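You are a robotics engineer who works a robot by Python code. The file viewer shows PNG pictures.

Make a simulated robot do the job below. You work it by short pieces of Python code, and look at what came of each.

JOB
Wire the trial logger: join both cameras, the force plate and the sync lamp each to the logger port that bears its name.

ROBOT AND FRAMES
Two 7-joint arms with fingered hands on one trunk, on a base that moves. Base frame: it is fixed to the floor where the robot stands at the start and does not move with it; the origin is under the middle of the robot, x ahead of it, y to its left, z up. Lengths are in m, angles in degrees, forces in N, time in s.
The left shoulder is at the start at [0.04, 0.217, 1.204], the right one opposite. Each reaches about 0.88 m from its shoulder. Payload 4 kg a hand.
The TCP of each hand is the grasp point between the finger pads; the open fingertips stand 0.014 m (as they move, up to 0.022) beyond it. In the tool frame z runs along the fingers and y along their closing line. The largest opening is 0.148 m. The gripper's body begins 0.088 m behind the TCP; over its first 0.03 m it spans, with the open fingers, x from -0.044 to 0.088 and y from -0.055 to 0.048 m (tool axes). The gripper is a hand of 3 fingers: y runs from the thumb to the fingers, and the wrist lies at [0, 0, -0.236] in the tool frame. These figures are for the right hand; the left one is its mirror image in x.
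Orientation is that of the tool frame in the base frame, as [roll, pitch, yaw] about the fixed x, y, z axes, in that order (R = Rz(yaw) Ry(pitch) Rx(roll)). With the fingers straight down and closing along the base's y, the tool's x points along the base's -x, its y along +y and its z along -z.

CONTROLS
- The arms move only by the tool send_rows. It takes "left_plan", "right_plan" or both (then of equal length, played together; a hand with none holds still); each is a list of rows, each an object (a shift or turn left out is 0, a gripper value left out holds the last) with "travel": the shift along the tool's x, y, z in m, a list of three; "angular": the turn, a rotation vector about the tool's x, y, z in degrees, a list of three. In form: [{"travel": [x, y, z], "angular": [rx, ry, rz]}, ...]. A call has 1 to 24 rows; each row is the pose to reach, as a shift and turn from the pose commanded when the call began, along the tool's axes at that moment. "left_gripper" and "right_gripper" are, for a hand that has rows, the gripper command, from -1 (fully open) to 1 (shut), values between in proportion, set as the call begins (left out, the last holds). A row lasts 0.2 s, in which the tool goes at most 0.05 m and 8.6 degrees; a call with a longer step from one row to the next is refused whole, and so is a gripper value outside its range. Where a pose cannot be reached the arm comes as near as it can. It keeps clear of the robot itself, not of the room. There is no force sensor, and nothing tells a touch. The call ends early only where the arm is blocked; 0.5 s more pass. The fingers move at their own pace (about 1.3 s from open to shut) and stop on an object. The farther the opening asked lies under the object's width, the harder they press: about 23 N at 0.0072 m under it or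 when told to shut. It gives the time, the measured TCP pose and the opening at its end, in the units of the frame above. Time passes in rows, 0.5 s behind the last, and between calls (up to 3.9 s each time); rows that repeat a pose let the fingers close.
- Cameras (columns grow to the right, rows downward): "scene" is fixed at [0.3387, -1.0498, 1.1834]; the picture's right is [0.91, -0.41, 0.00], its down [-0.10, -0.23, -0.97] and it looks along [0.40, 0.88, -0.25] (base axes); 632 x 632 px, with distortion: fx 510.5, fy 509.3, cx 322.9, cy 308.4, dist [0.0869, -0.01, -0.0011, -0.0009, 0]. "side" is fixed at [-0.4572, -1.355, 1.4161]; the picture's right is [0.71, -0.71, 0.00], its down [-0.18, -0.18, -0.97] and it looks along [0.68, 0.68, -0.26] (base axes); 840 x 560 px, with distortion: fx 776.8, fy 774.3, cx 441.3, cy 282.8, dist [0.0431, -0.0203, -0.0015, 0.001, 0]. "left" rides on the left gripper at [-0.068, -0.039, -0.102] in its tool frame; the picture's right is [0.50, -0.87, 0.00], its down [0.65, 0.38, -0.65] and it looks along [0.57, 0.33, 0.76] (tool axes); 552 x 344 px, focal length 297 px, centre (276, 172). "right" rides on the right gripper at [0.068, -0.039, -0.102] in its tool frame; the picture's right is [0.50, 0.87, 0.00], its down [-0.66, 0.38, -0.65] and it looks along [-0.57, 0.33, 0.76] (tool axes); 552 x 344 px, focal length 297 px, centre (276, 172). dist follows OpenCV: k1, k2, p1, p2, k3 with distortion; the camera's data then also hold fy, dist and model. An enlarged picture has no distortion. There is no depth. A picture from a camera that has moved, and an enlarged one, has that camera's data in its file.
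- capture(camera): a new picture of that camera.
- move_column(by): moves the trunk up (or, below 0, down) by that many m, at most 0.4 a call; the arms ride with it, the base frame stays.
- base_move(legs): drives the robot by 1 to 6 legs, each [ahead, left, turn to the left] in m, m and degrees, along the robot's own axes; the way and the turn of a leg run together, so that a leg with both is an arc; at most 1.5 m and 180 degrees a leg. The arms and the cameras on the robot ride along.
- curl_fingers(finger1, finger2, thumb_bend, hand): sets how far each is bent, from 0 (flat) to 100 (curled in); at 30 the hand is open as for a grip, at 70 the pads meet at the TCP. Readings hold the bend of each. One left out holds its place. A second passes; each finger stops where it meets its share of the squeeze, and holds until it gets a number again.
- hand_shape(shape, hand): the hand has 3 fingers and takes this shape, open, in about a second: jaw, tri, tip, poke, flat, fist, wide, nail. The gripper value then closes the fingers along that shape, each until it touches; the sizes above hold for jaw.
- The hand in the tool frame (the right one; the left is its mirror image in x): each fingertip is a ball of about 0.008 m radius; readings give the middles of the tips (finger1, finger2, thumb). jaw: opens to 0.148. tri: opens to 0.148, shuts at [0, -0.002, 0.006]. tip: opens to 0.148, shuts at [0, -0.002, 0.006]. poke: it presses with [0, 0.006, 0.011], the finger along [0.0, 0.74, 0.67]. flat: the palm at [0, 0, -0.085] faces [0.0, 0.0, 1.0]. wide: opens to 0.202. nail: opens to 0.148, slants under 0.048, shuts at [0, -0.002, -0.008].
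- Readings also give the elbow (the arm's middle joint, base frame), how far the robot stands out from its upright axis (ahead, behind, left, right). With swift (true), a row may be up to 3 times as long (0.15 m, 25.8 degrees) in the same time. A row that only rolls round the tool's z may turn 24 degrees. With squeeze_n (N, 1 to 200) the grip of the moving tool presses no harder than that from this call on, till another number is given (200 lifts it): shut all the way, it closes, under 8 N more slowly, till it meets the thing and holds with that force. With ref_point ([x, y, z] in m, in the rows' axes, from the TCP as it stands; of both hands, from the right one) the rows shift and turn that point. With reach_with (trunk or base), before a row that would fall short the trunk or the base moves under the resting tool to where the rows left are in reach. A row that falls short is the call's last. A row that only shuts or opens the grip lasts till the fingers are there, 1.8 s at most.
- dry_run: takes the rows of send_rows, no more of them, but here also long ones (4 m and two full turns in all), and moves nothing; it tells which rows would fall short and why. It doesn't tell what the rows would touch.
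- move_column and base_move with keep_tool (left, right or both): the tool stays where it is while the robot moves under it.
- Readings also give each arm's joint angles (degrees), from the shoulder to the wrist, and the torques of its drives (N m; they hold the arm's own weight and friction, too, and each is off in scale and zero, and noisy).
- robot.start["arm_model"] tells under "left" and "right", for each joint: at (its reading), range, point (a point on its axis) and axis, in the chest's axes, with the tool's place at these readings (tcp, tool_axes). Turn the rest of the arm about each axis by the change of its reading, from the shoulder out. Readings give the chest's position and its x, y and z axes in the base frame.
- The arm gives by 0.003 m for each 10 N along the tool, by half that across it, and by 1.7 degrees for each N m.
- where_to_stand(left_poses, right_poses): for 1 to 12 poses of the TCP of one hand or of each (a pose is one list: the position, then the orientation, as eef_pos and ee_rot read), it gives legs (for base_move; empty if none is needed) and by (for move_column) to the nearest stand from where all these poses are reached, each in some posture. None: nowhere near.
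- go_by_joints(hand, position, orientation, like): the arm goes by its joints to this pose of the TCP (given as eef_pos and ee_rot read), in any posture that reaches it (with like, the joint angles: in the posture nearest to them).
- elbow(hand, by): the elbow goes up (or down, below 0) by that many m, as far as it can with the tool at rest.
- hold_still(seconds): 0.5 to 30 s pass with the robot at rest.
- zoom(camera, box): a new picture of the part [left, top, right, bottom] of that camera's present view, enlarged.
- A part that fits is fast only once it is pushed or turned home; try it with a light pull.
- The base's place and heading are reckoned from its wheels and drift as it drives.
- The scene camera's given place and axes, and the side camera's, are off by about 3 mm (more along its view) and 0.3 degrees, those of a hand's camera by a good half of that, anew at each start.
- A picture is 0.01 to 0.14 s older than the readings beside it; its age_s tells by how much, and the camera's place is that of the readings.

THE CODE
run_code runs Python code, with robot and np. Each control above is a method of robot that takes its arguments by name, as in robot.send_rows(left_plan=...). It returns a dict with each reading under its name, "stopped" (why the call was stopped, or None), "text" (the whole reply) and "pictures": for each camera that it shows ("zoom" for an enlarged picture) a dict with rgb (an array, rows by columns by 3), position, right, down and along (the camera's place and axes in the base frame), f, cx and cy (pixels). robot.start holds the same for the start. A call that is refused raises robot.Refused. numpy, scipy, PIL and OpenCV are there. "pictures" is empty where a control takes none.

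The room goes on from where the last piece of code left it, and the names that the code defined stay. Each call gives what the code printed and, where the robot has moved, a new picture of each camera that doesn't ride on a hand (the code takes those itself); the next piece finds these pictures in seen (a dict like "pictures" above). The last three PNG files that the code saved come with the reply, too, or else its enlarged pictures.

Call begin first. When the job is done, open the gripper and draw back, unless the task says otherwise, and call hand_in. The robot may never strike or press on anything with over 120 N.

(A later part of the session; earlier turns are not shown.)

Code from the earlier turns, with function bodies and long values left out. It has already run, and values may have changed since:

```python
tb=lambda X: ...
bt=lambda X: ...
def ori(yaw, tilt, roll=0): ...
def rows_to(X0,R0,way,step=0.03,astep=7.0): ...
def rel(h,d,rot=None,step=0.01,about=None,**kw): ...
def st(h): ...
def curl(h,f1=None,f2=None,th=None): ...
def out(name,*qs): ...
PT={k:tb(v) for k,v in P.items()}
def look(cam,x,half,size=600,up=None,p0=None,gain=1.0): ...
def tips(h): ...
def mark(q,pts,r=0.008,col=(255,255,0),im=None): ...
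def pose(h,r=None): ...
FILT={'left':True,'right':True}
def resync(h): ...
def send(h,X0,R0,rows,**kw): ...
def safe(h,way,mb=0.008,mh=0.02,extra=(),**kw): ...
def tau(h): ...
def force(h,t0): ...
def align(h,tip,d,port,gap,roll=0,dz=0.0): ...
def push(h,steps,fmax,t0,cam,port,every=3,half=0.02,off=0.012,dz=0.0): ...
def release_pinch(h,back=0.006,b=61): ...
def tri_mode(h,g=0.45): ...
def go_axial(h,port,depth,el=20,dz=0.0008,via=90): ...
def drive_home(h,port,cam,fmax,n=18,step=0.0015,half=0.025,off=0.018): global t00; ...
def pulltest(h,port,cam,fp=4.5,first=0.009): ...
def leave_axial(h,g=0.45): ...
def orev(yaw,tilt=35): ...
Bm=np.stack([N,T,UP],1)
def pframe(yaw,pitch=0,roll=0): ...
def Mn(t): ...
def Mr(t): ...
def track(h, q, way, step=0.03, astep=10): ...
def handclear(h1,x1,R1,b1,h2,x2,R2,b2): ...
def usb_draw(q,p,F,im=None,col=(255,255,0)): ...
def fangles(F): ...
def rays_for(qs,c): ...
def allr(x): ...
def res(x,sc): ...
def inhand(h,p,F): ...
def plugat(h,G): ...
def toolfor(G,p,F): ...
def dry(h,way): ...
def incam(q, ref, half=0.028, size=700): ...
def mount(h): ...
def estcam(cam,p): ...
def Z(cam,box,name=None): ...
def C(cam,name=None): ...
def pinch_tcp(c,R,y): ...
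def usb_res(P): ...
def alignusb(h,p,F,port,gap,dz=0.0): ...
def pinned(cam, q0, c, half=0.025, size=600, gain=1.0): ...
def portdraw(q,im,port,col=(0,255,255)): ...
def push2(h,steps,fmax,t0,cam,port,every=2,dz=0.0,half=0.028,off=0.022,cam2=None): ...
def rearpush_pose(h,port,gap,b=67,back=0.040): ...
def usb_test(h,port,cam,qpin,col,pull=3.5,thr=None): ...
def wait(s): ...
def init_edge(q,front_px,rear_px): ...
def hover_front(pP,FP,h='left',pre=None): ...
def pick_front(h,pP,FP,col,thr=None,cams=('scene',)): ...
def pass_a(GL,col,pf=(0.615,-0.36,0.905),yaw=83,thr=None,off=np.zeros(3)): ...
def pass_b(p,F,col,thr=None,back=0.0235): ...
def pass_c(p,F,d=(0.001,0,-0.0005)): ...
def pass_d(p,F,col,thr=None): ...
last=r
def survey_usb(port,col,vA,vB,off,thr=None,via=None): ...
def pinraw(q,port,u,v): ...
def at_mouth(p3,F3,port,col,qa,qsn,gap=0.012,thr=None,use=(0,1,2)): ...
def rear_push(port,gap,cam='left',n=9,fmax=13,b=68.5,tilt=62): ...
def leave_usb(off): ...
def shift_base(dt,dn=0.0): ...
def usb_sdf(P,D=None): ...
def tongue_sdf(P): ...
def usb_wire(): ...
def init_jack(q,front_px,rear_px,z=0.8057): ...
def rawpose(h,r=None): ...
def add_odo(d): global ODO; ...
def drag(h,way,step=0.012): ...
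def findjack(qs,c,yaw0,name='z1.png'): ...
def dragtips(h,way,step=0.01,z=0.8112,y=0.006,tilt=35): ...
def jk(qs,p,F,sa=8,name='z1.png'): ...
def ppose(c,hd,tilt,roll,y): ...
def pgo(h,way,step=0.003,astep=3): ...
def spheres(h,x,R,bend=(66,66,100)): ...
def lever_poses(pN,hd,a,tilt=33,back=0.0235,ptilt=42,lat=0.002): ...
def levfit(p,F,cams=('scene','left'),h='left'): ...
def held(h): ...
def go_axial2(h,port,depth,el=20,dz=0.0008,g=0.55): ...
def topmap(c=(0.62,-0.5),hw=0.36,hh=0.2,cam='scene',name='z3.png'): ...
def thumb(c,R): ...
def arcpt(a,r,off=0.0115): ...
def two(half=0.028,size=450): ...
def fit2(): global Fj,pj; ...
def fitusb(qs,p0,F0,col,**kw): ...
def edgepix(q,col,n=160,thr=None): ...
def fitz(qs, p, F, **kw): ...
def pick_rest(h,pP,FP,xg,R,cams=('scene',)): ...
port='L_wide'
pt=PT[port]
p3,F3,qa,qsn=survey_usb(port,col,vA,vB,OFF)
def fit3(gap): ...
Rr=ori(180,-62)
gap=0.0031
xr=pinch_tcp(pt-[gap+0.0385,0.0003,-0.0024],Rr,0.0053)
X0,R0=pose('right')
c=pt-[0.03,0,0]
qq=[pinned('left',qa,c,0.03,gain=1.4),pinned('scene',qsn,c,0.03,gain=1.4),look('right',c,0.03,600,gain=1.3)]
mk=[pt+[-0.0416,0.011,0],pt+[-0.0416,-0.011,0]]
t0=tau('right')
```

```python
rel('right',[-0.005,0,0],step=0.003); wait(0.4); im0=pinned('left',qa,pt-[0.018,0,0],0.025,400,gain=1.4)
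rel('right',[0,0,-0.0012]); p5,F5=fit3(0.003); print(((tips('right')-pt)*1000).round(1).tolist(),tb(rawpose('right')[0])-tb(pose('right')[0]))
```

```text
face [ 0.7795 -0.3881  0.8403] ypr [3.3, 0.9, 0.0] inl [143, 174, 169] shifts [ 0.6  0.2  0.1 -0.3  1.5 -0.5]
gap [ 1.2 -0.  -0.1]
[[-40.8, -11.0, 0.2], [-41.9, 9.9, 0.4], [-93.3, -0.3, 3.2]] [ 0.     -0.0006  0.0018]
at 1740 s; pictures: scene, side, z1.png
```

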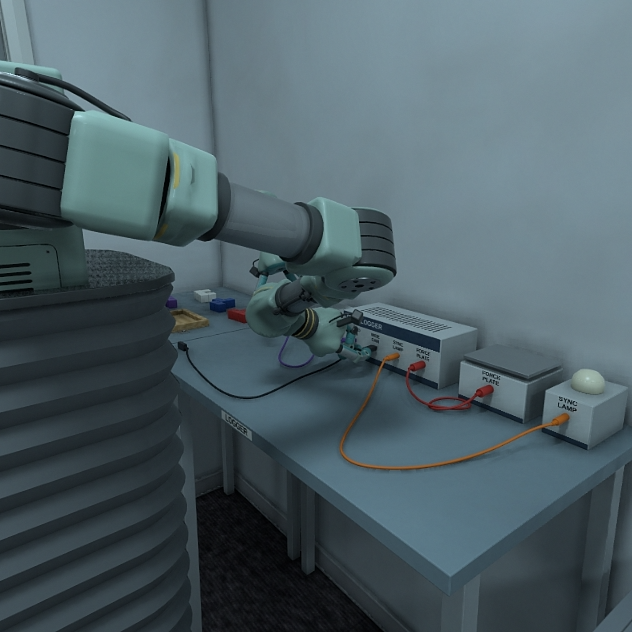

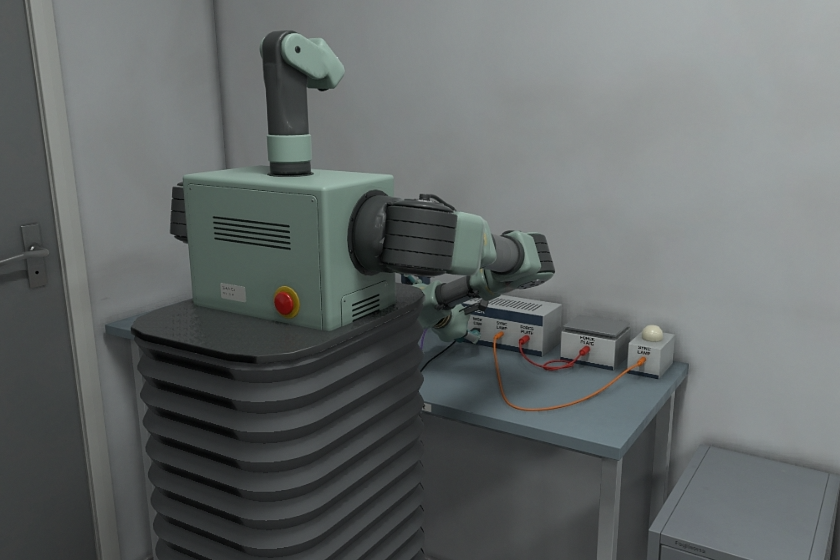

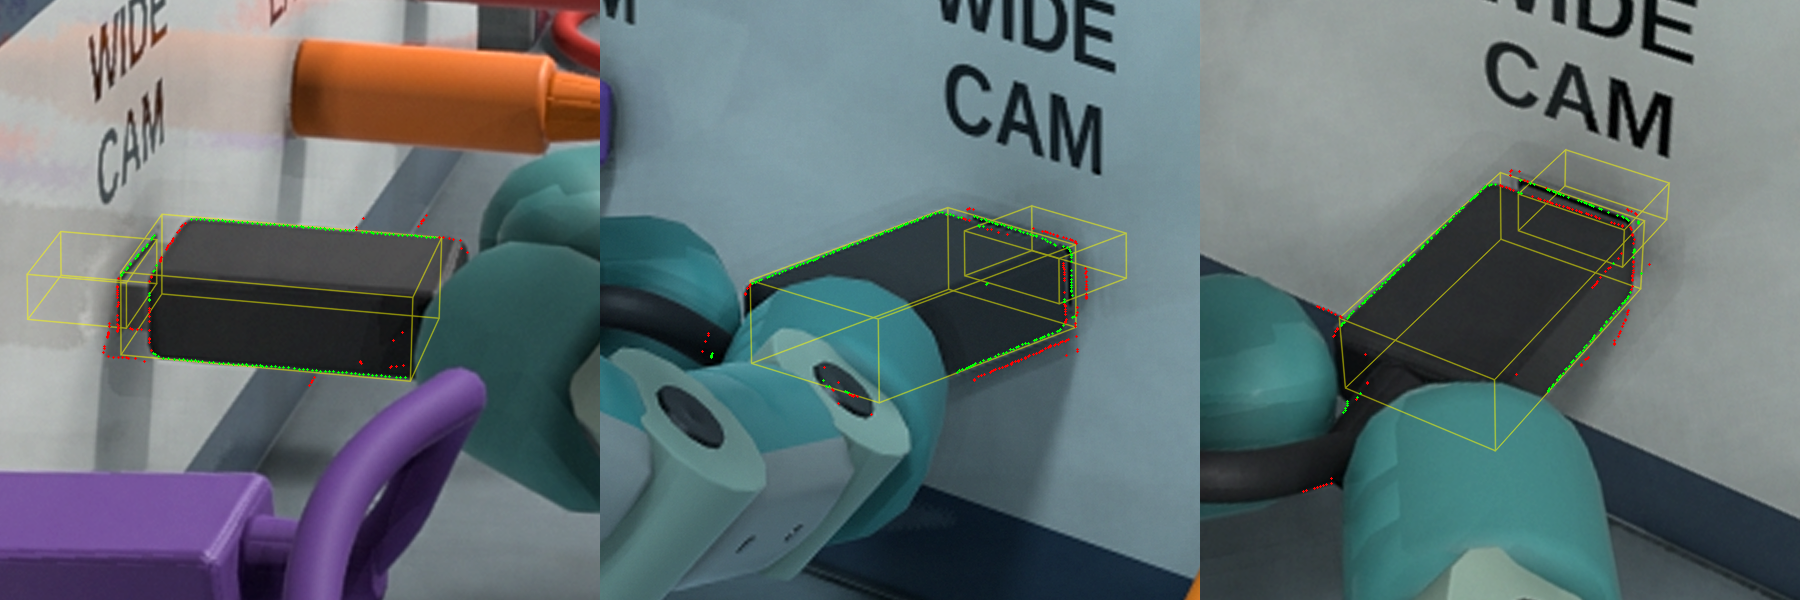

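```python
t0=tau('right')
push2('right',[0.0014]*5,13,t0,'left',port,cam2='right',every=1,dz=0.0,half=0.025,off=0.018)
```

```text
0 [-2.7 -1.2  1.3] [[-39.4, 0.2], [-40.5, 0.4], [-89.9, 2.4]] 0.7375 0.7383
1 [-1.5  0.7 -0.6] [[-38.0, 0.2], [-38.4, -0.5], [-88.5, 2.4]] 0.7394 0.7397
2 [-3.7  1.3 -1.2] [[-37.5, 0.5], [-37.0, 0.8], [-89.0, 3.7]] 0.7379 0.7411
3 [-7.6  0.1  0. ] [[-36.1, 0.5], [-35.6, 0.8], [-87.6, 3.7]] 0.738 0.7425
4 [-7.7  1.1 -0.7] [[-34.0, 0.8], [-34.5, 0.0], [-83.5, 1.9]] 0.7399 0.7439
at 1744 s; pictures: scene, side, z1.png
```

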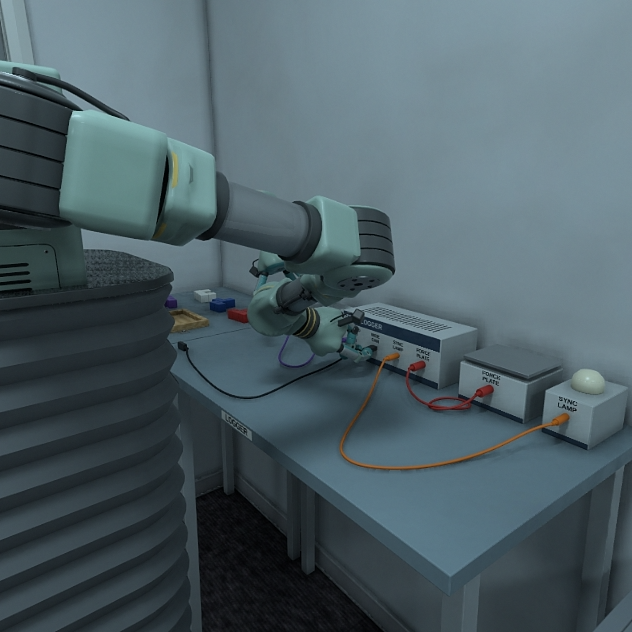

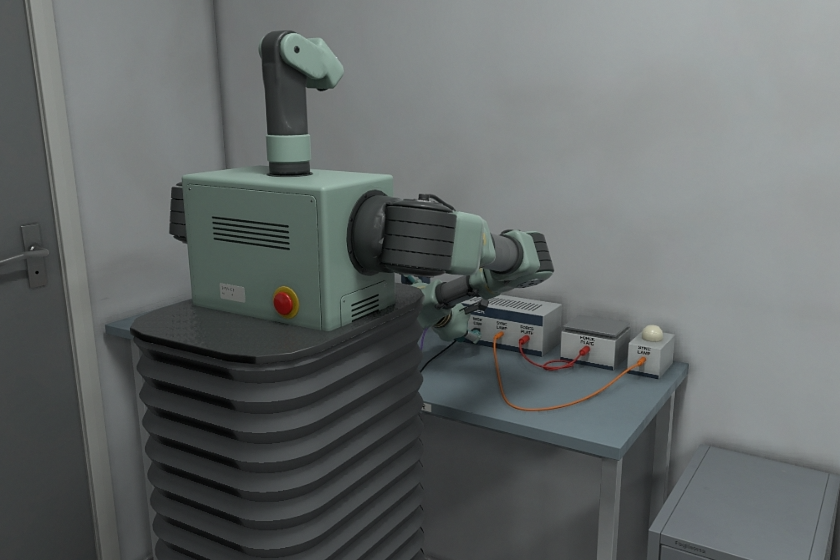

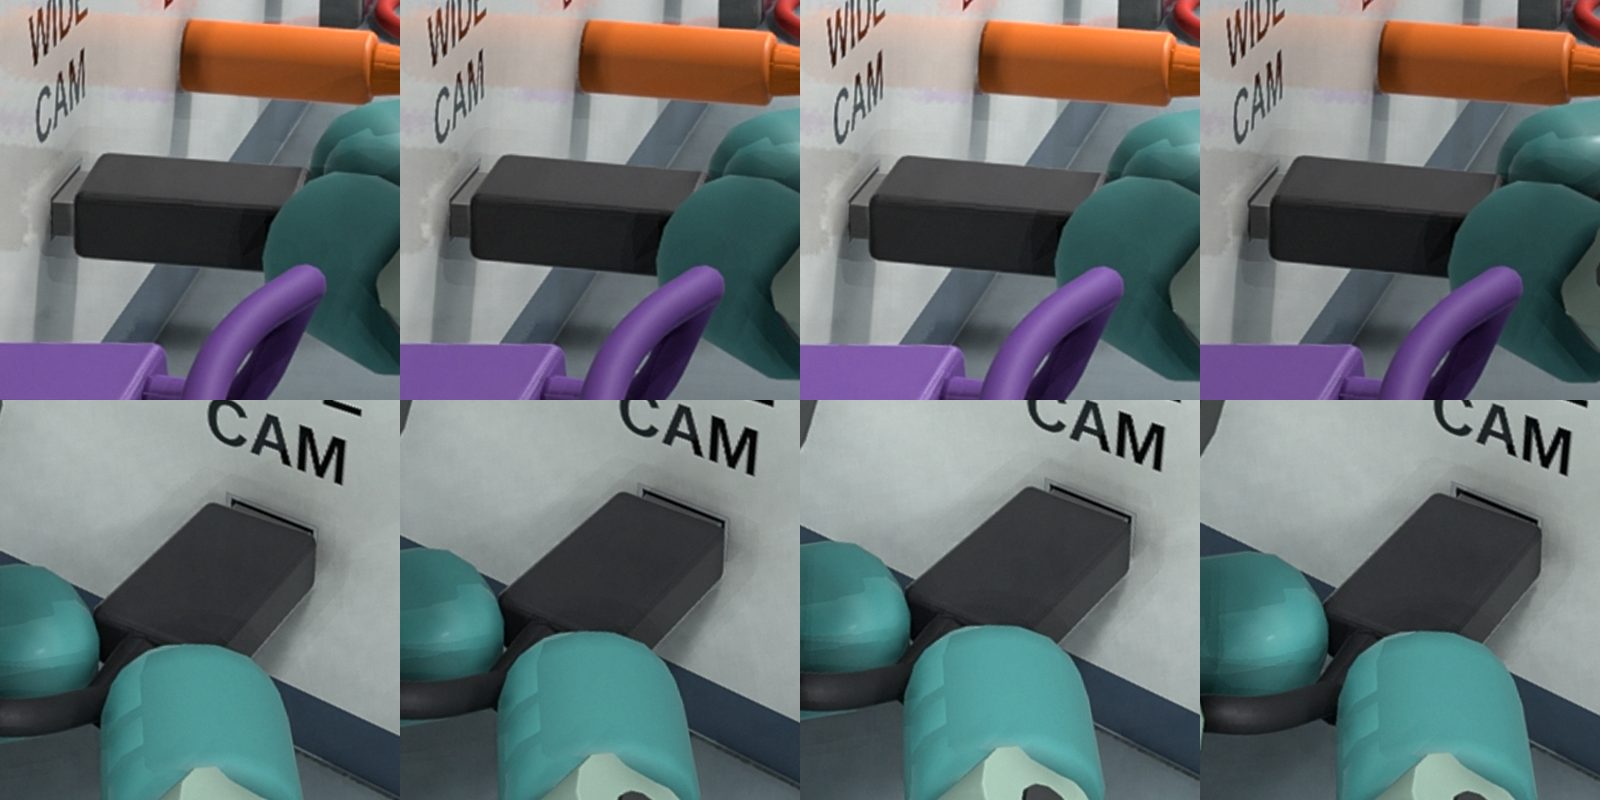

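```python
ims=[]
for i in range(4):
    rel('right',[0.0014,0.0003,0.0003]); F=force('right',t0); print(i,F,tb(rawpose('right')[0]).round(4),last['right_fingertips'][:2])
    ims.append(np.vstack([look(cm,pt-[0.018,0,0],0.025,400,gain=1.4)['rgb'] for cm in('left','right')]))
    if F[0]<-13: break
out('z1.png',*ims)
```

```text
0 [-9.   0.1 -1.5] [ 0.7403 -0.3877  0.8495] [[0.0131, 0.0051, 0.0064], [-0.0088, 0.007, 0.0057]]
1 [-12.3  -3.1   2. ] [ 0.7427 -0.3896  0.8507] [[0.0099, 0.0093, 0.0066], [-0.013, 0.008, 0.0074]]
2 [-12.1  -2.4  -0.3] [ 0.7414 -0.3894  0.8487] [[0.0076, 0.0075, 0.0068], [-0.0139, 0.0057, 0.0077]]
3 [-8.5  2.6  0.7] [ 0.7453 -0.385   0.8504] [[0.0179, 0.0068, 0.0063], [-0.0095, 0.0076, 0.0047]]
at 1747 s; pictures: scene, side, z1.png
```

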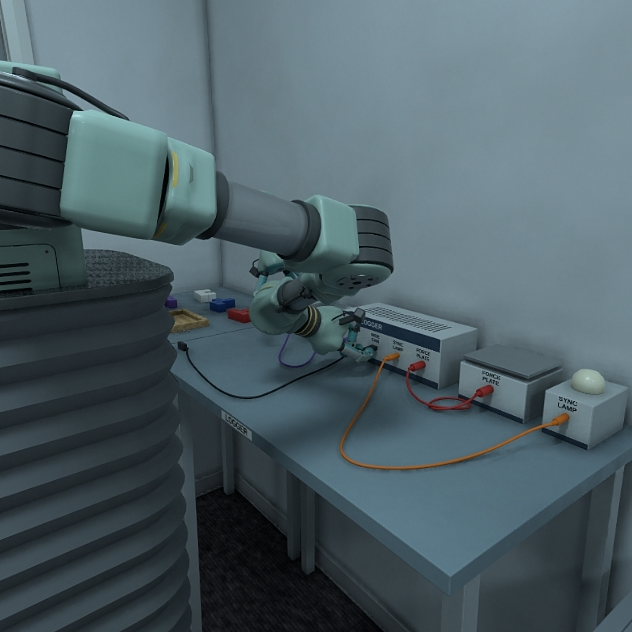

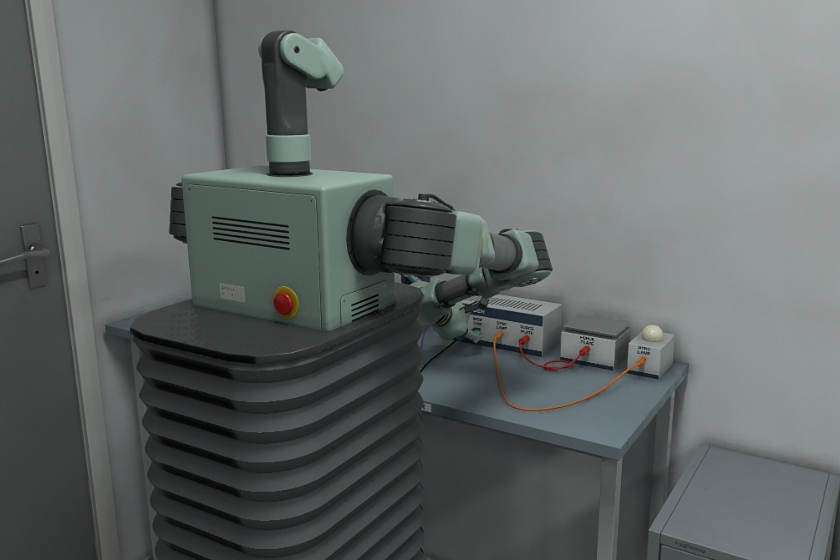

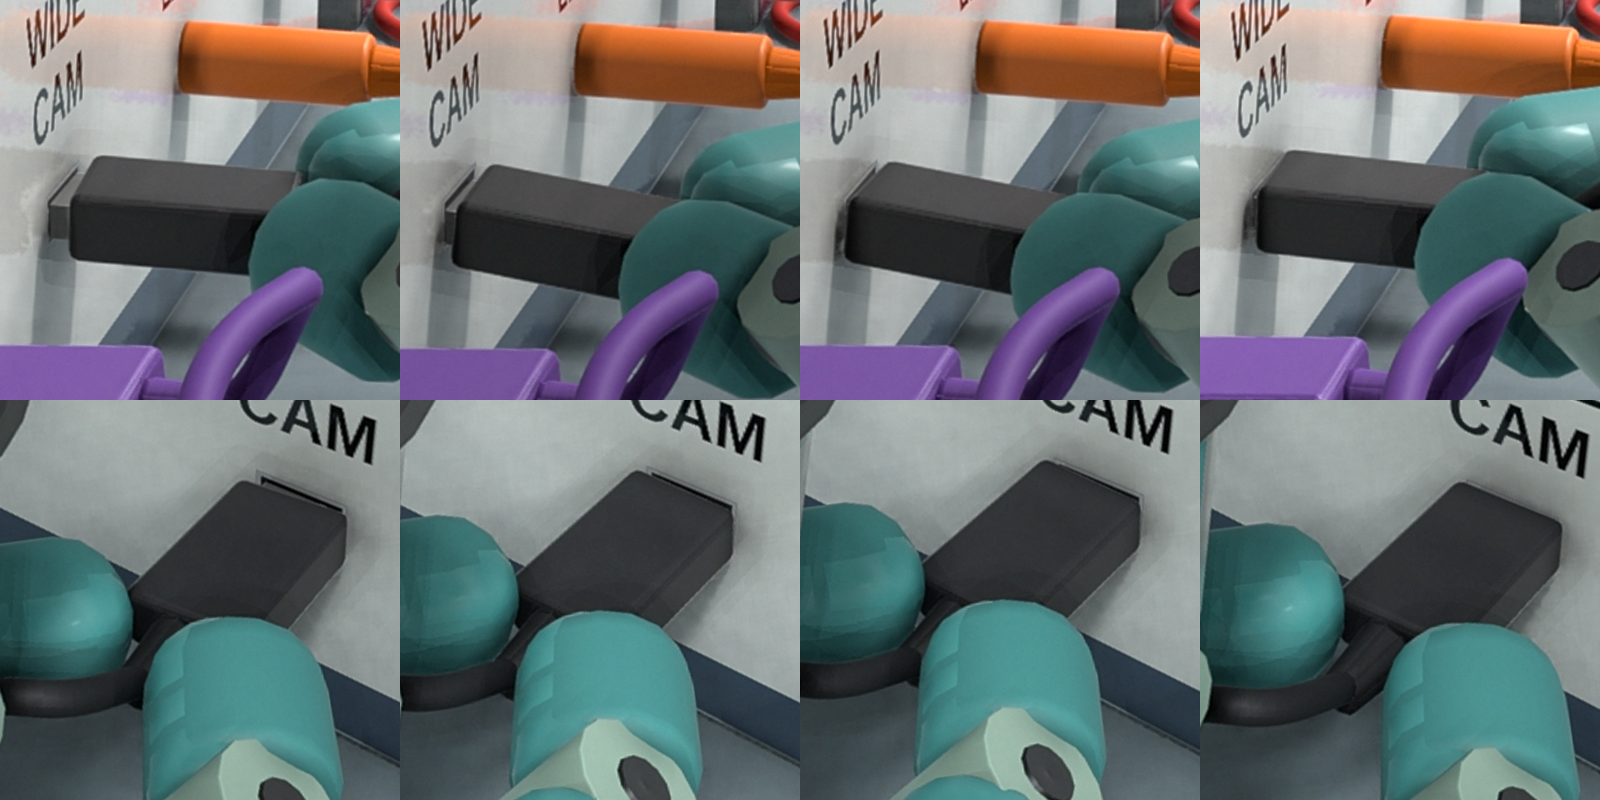

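```python
rel('right',[-0.008,-0.0008,-0.0006],step=0.003); curl('right',61,61); wait(0.4); rel('right',[-0.004,0,0],step=0.003)
p5,F5=fit3(0.0003)
c=pt-[0.006,0,0]; out('z2.png',*[portdraw(q,q['rgb'].copy(),port) for q in [pinned('left',qa,c,0.016,gain=1.5),pinned('scene',qsn,c,0.016,gain=1.5)]])
```

```text
face [ 0.7802 -0.388   0.8402] ypr [2.7, -0.0, -0.6] inl [171, 160, 196] shifts [-0.3 -0.1 -0.4  0.1  1.5 -0. ]
gap [ 0.5 -0.1 -0. ]
at 1751 s; pictures: scene, side, z1.png, z2.png
```

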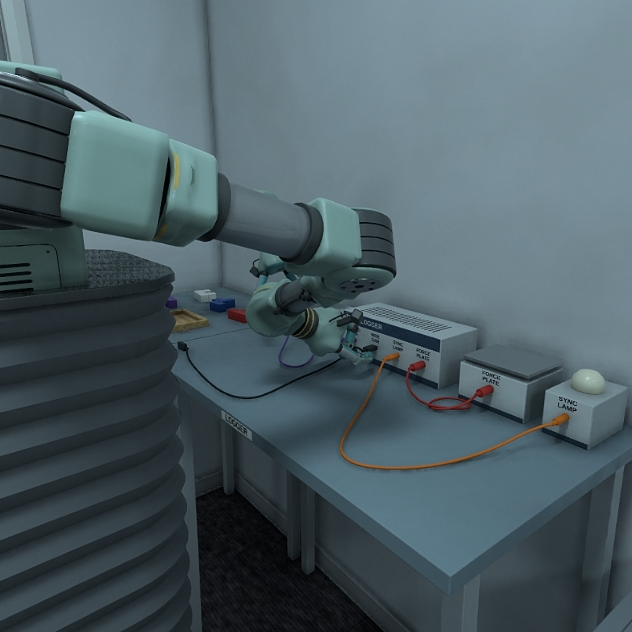

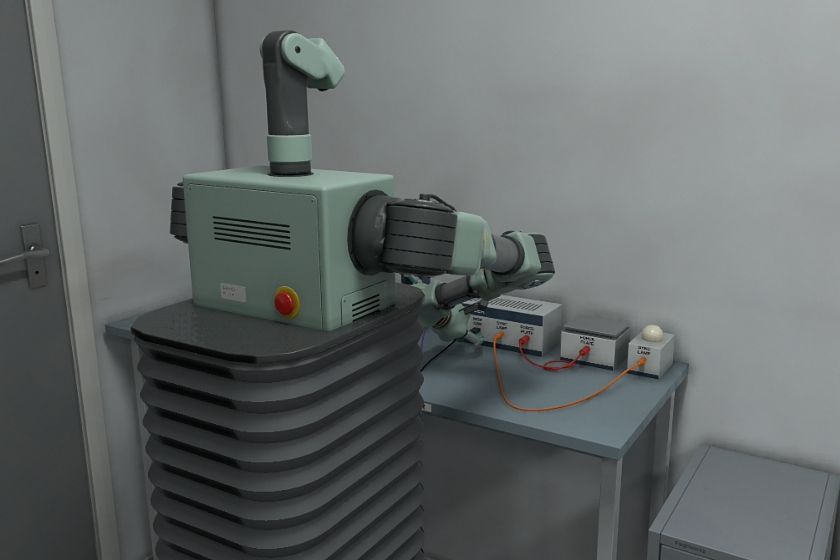

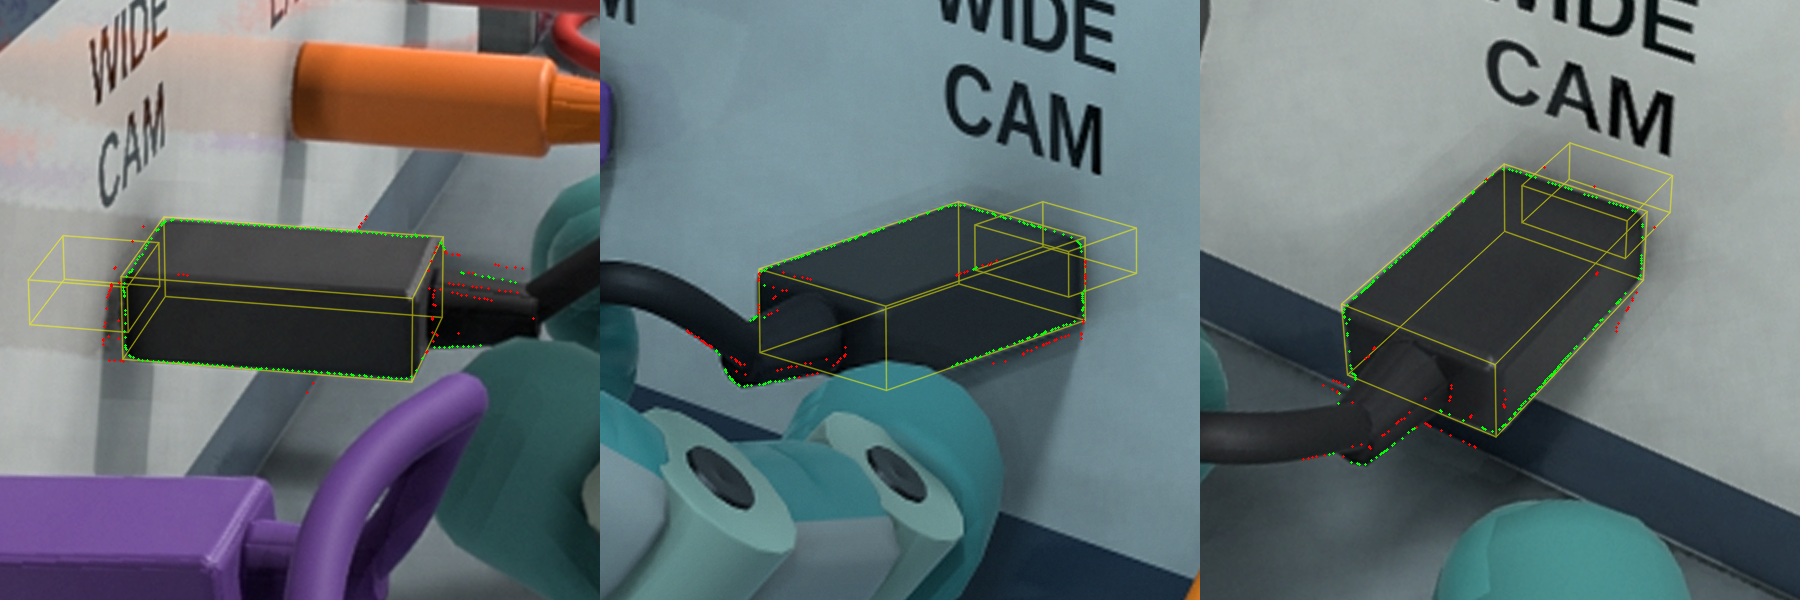

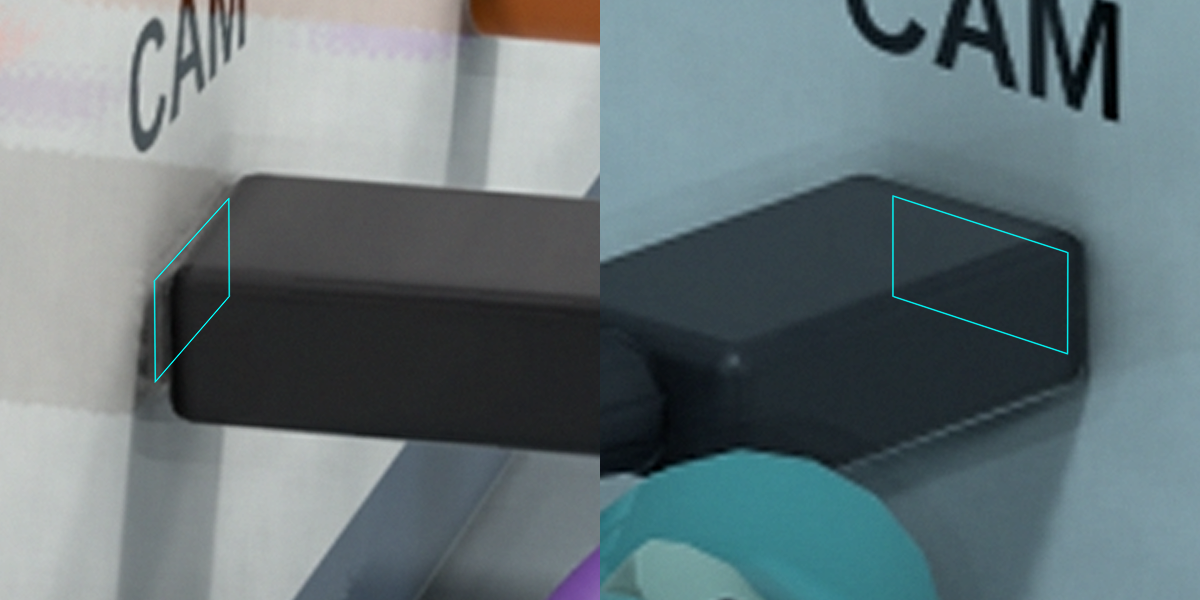

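```python
gap=0.0007; xr=pinch_tcp(pt-[gap+0.0385,-0.0008,-0.0014],Rr,0.0053)
X0,R0=pose('right'); send('right',X0,R0,rows_to(X0,R0,[(bt(xr),Rr)],0.004,3)); print(tb(rawpose('right')[0])-xr)
curl('right',68.6,68.6); wait(0.5); print(((tips('right')-pt)*1000).round(1).tolist()); t0=tau('right')
ims=[]
for i in range(7):
    rel('right',[0.0014,0.0,0.0001]); F=force('right',t0); print(i,F,tb(rawpose('right')[0]).round(4),last['right_fingertips'][:2])
    if i>=2: ims.append(np.vstack([look(cm,pt-[0.016,0,0],0.022,400,gain=1.4)['rgb'] for cm in('left','right')]))
    if F[0]<-11.5: break
out('z1.png',*ims[-4:])
```

```text
[ 0.0002 -0.0004  0.0006]
[[-38.9, -8.6, 1.0], [-39.7, 11.5, 1.2], [-90.4, 0.6, 3.6]]
0 [-1.2 -0.8  0.7] [ 0.7393 -0.3885  0.8507] [[0.0094, 0.0055, 0.0065], [-0.0107, 0.0057, 0.0056]]
1 [-1.3 -0.   0.4] [ 0.7417 -0.388   0.8511] [[0.0094, 0.0055, 0.0065], [-0.0108, 0.006, 0.0048]]
2 [-3.5  0.9  0.5] [ 0.742  -0.388   0.8515] [[0.0094, 0.0055, 0.0065], [-0.0099, 0.0072, 0.0055]]
3 [-7.5  0.4  0.6] [ 0.7423 -0.3866  0.85  ] [[0.0094, 0.0055, 0.0065], [-0.0099, 0.0055, 0.0075]]
4 [-9.2  0.7  1. ] [ 0.7424 -0.3866  0.8497] [[0.0094, 0.0055, 0.0065], [-0.0099, 0.0055, 0.0075]]
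5 [-8.2  1.4 -1.2] [ 0.7428 -0.3878  0.8503] [[0.0121, 0.0062, 0.0063], [-0.012, 0.006, 0.0063]]
6 [-10.3   0.2   2.2] [ 0.7438 -0.3868  0.8513] [[0.0112, 0.009, 0.0072], [-0.0117, 0.0085, 0.0078]]
at 1758 s; pictures: scene, side, z1.png
```

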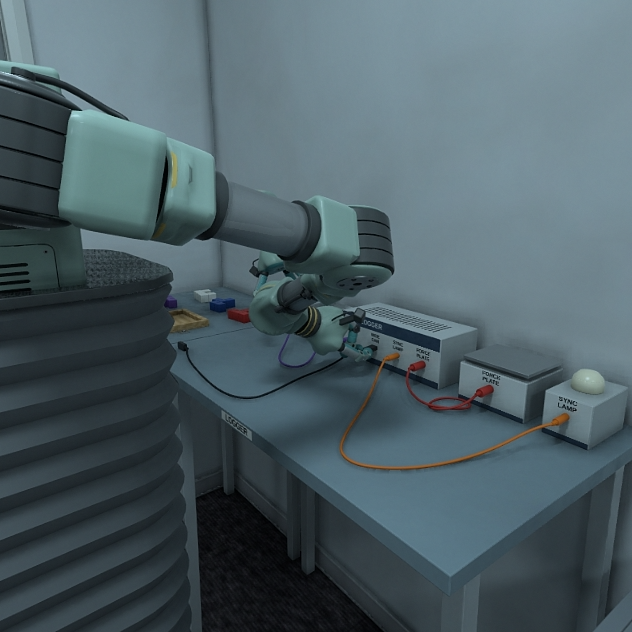

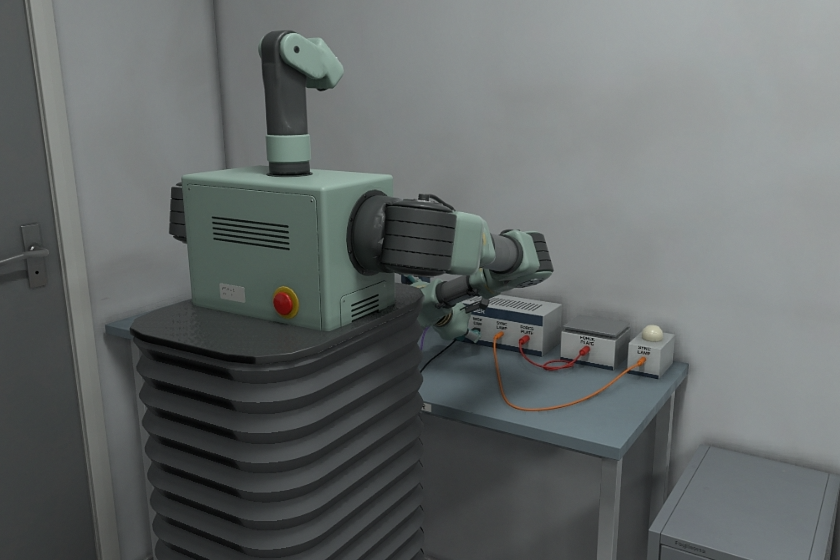

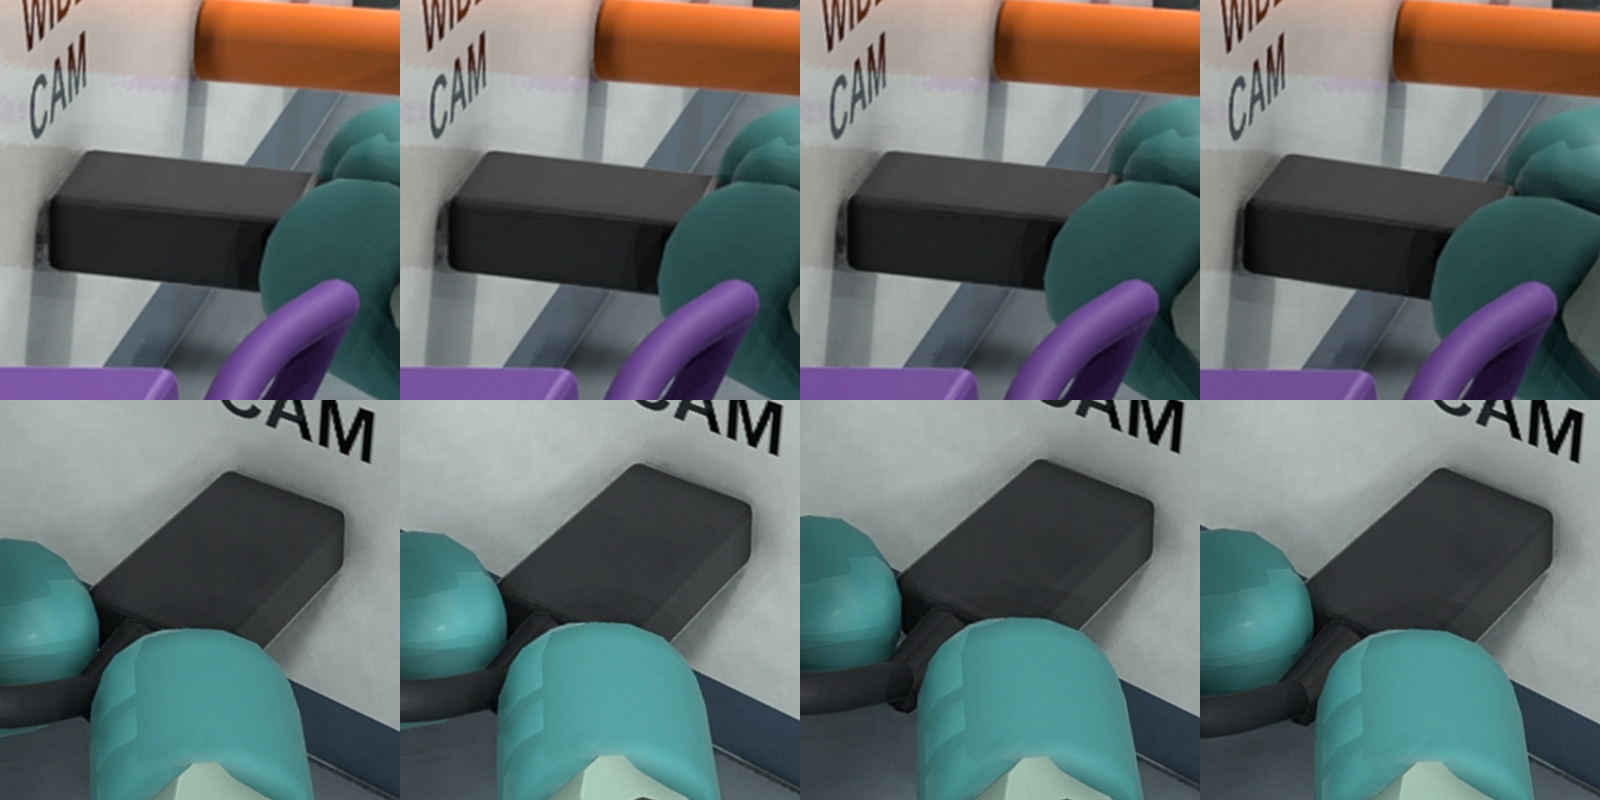

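```python
rel('right',[-0.008,0,-0.0004],step=0.003); curl('right',61,61); wait(0.4); rel('right',[-0.004,0,0],step=0.003)
p5,F5=fit3(0.0003)
c=pt-[0.006,0,0]; c2=PT['L_macro']-[0.006,0,0]
out('z2.png',*[portdraw(q,q['rgb'].copy(),pp) for q,pp in [(pinned('left',qa,c,0.016,450,gain=1.5),port),(pinned('left',qa,c2,0.016,450,gain=1.5),'L_macro'),(pinned('scene',qsn,c,0.016,450,gain=1.5),port),(pinned('scene',qsn,c2,0.016,450,gain=1.5),'L_macro')]])
```

```text
face [ 0.7804 -0.3881  0.8403] ypr [1.0, -0.1, 1.5] inl [156, 160, 195] shifts [-0.1 -0.3 -0.3  0.1  1.6  0.3]
gap [ 0.3  0.  -0.1]
at 1762 s; pictures: scene, side, z1.png, z2.png
```

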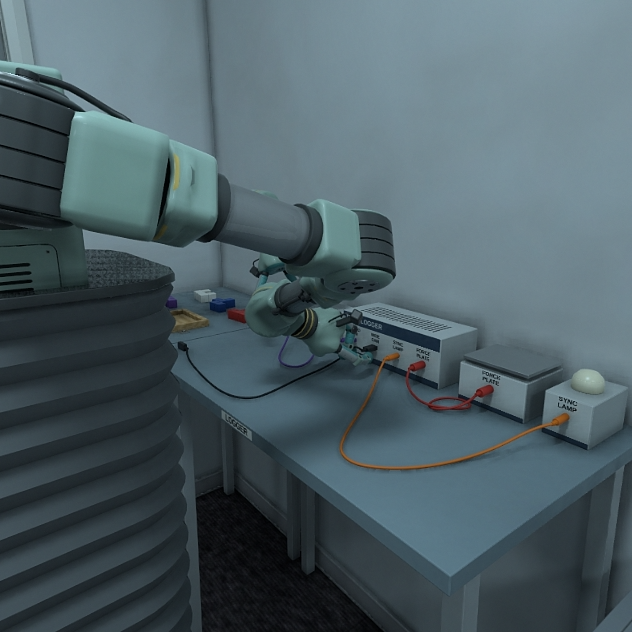

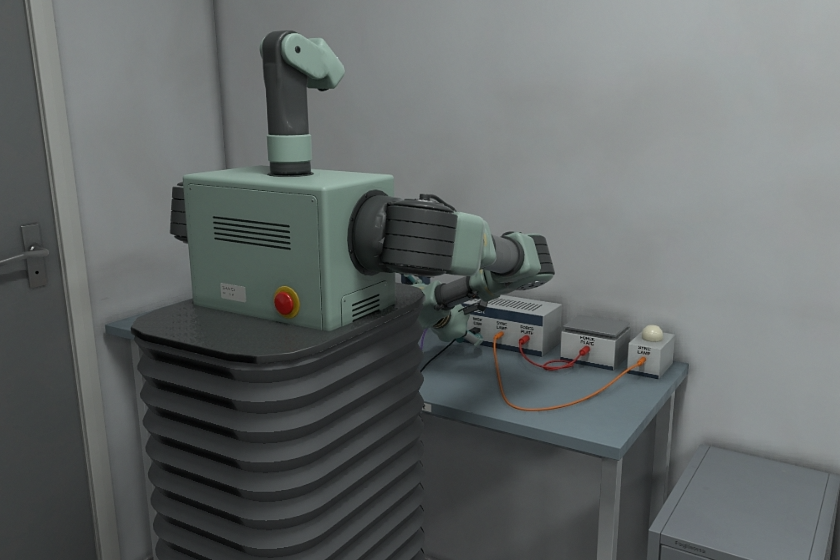

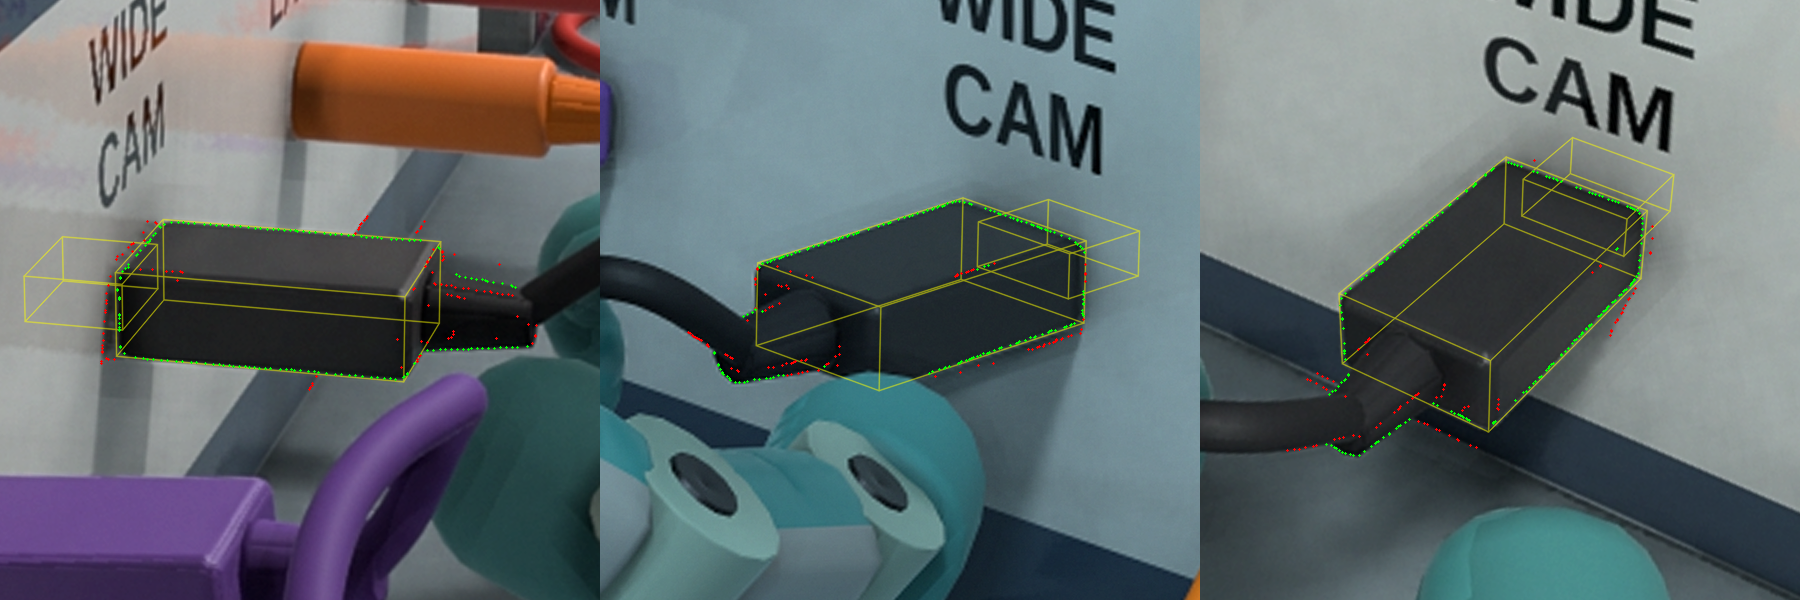

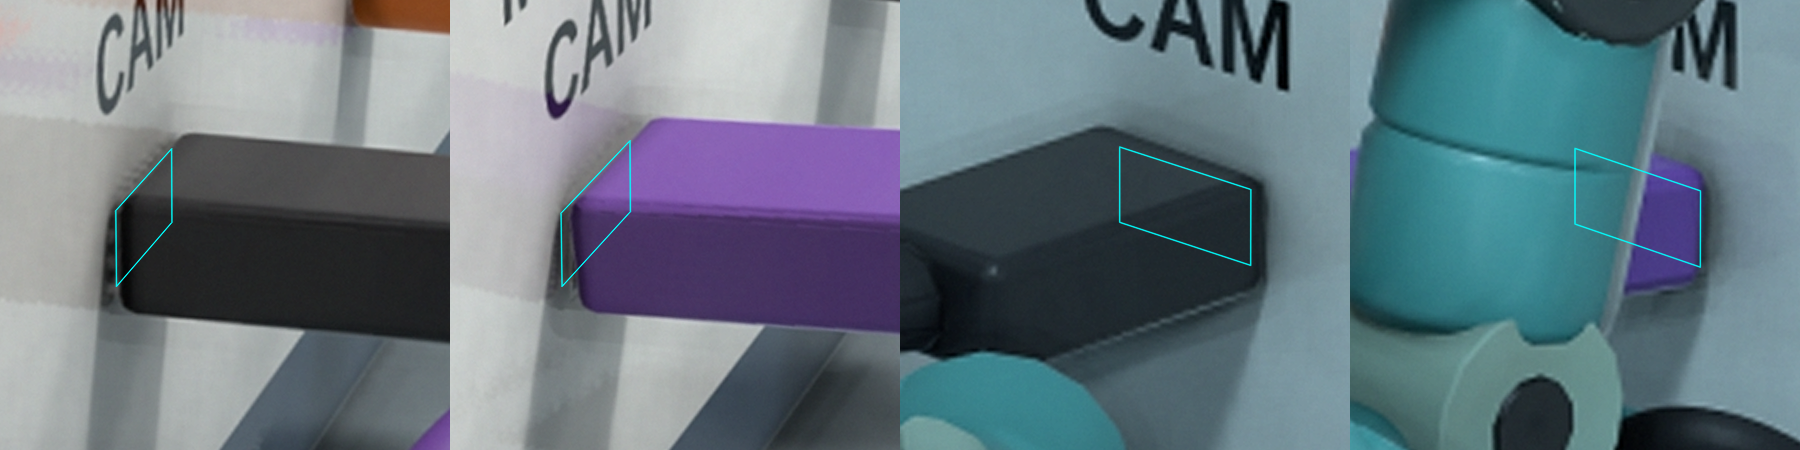

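```python
FILT['right']=True
rel('right',[-0.01,0,0.03],step=0.01); rel('right',[-0.03,0,0.07],step=0.02)
safe('right',[(np.array([0.63,-0.42,0.98]),ori(180,-35))]); tri_mode('right',0.5); st('right')
pm=PT['L_macro']; c=pm-[0.03,0,0]
qm=[pinned('left',qa,c,0.04,gain=1.3),pinned('scene',qsn,c,0.04,gain=1.4),look('side',c,0.04,600,gain=1.3)]
out('z2.png',*qm)
c=pm-[0.016,0,0]; qq=[pinned('left',qa,c,0.028),pinned('scene',qsn,c,0.028,gain=1.4)]
p,F=fitusb(qq,pm,Bm,'purple',shift=0.0003,srch=0.0024); print('purple gap',((pm-p)*1000).round(1))
```

```text
right tb [ 0.63   -0.4196  0.9798] yaw -180.0 tilt -35.0 roll -0.0 q [94, 16, -98, 115, 90, -107, -43] bend [60.0, 60.0, 60.0] tips [[0.0226, 0.0134, 0.0066], [-0.0233, 0.0128, 0.0064], [-0.0001, -0.0267, 0.0059]]
face [ 0.7795 -0.3241  0.8408] ypr [-0.2, -5.6, -1.2] inl [119, 175] shifts [-0.2 -0.2 -0.2  0.1]
purple gap [ 1.2 -0.1 -0.6]
at 1773 s; pictures: scene, side, z2.png, z1.png
```

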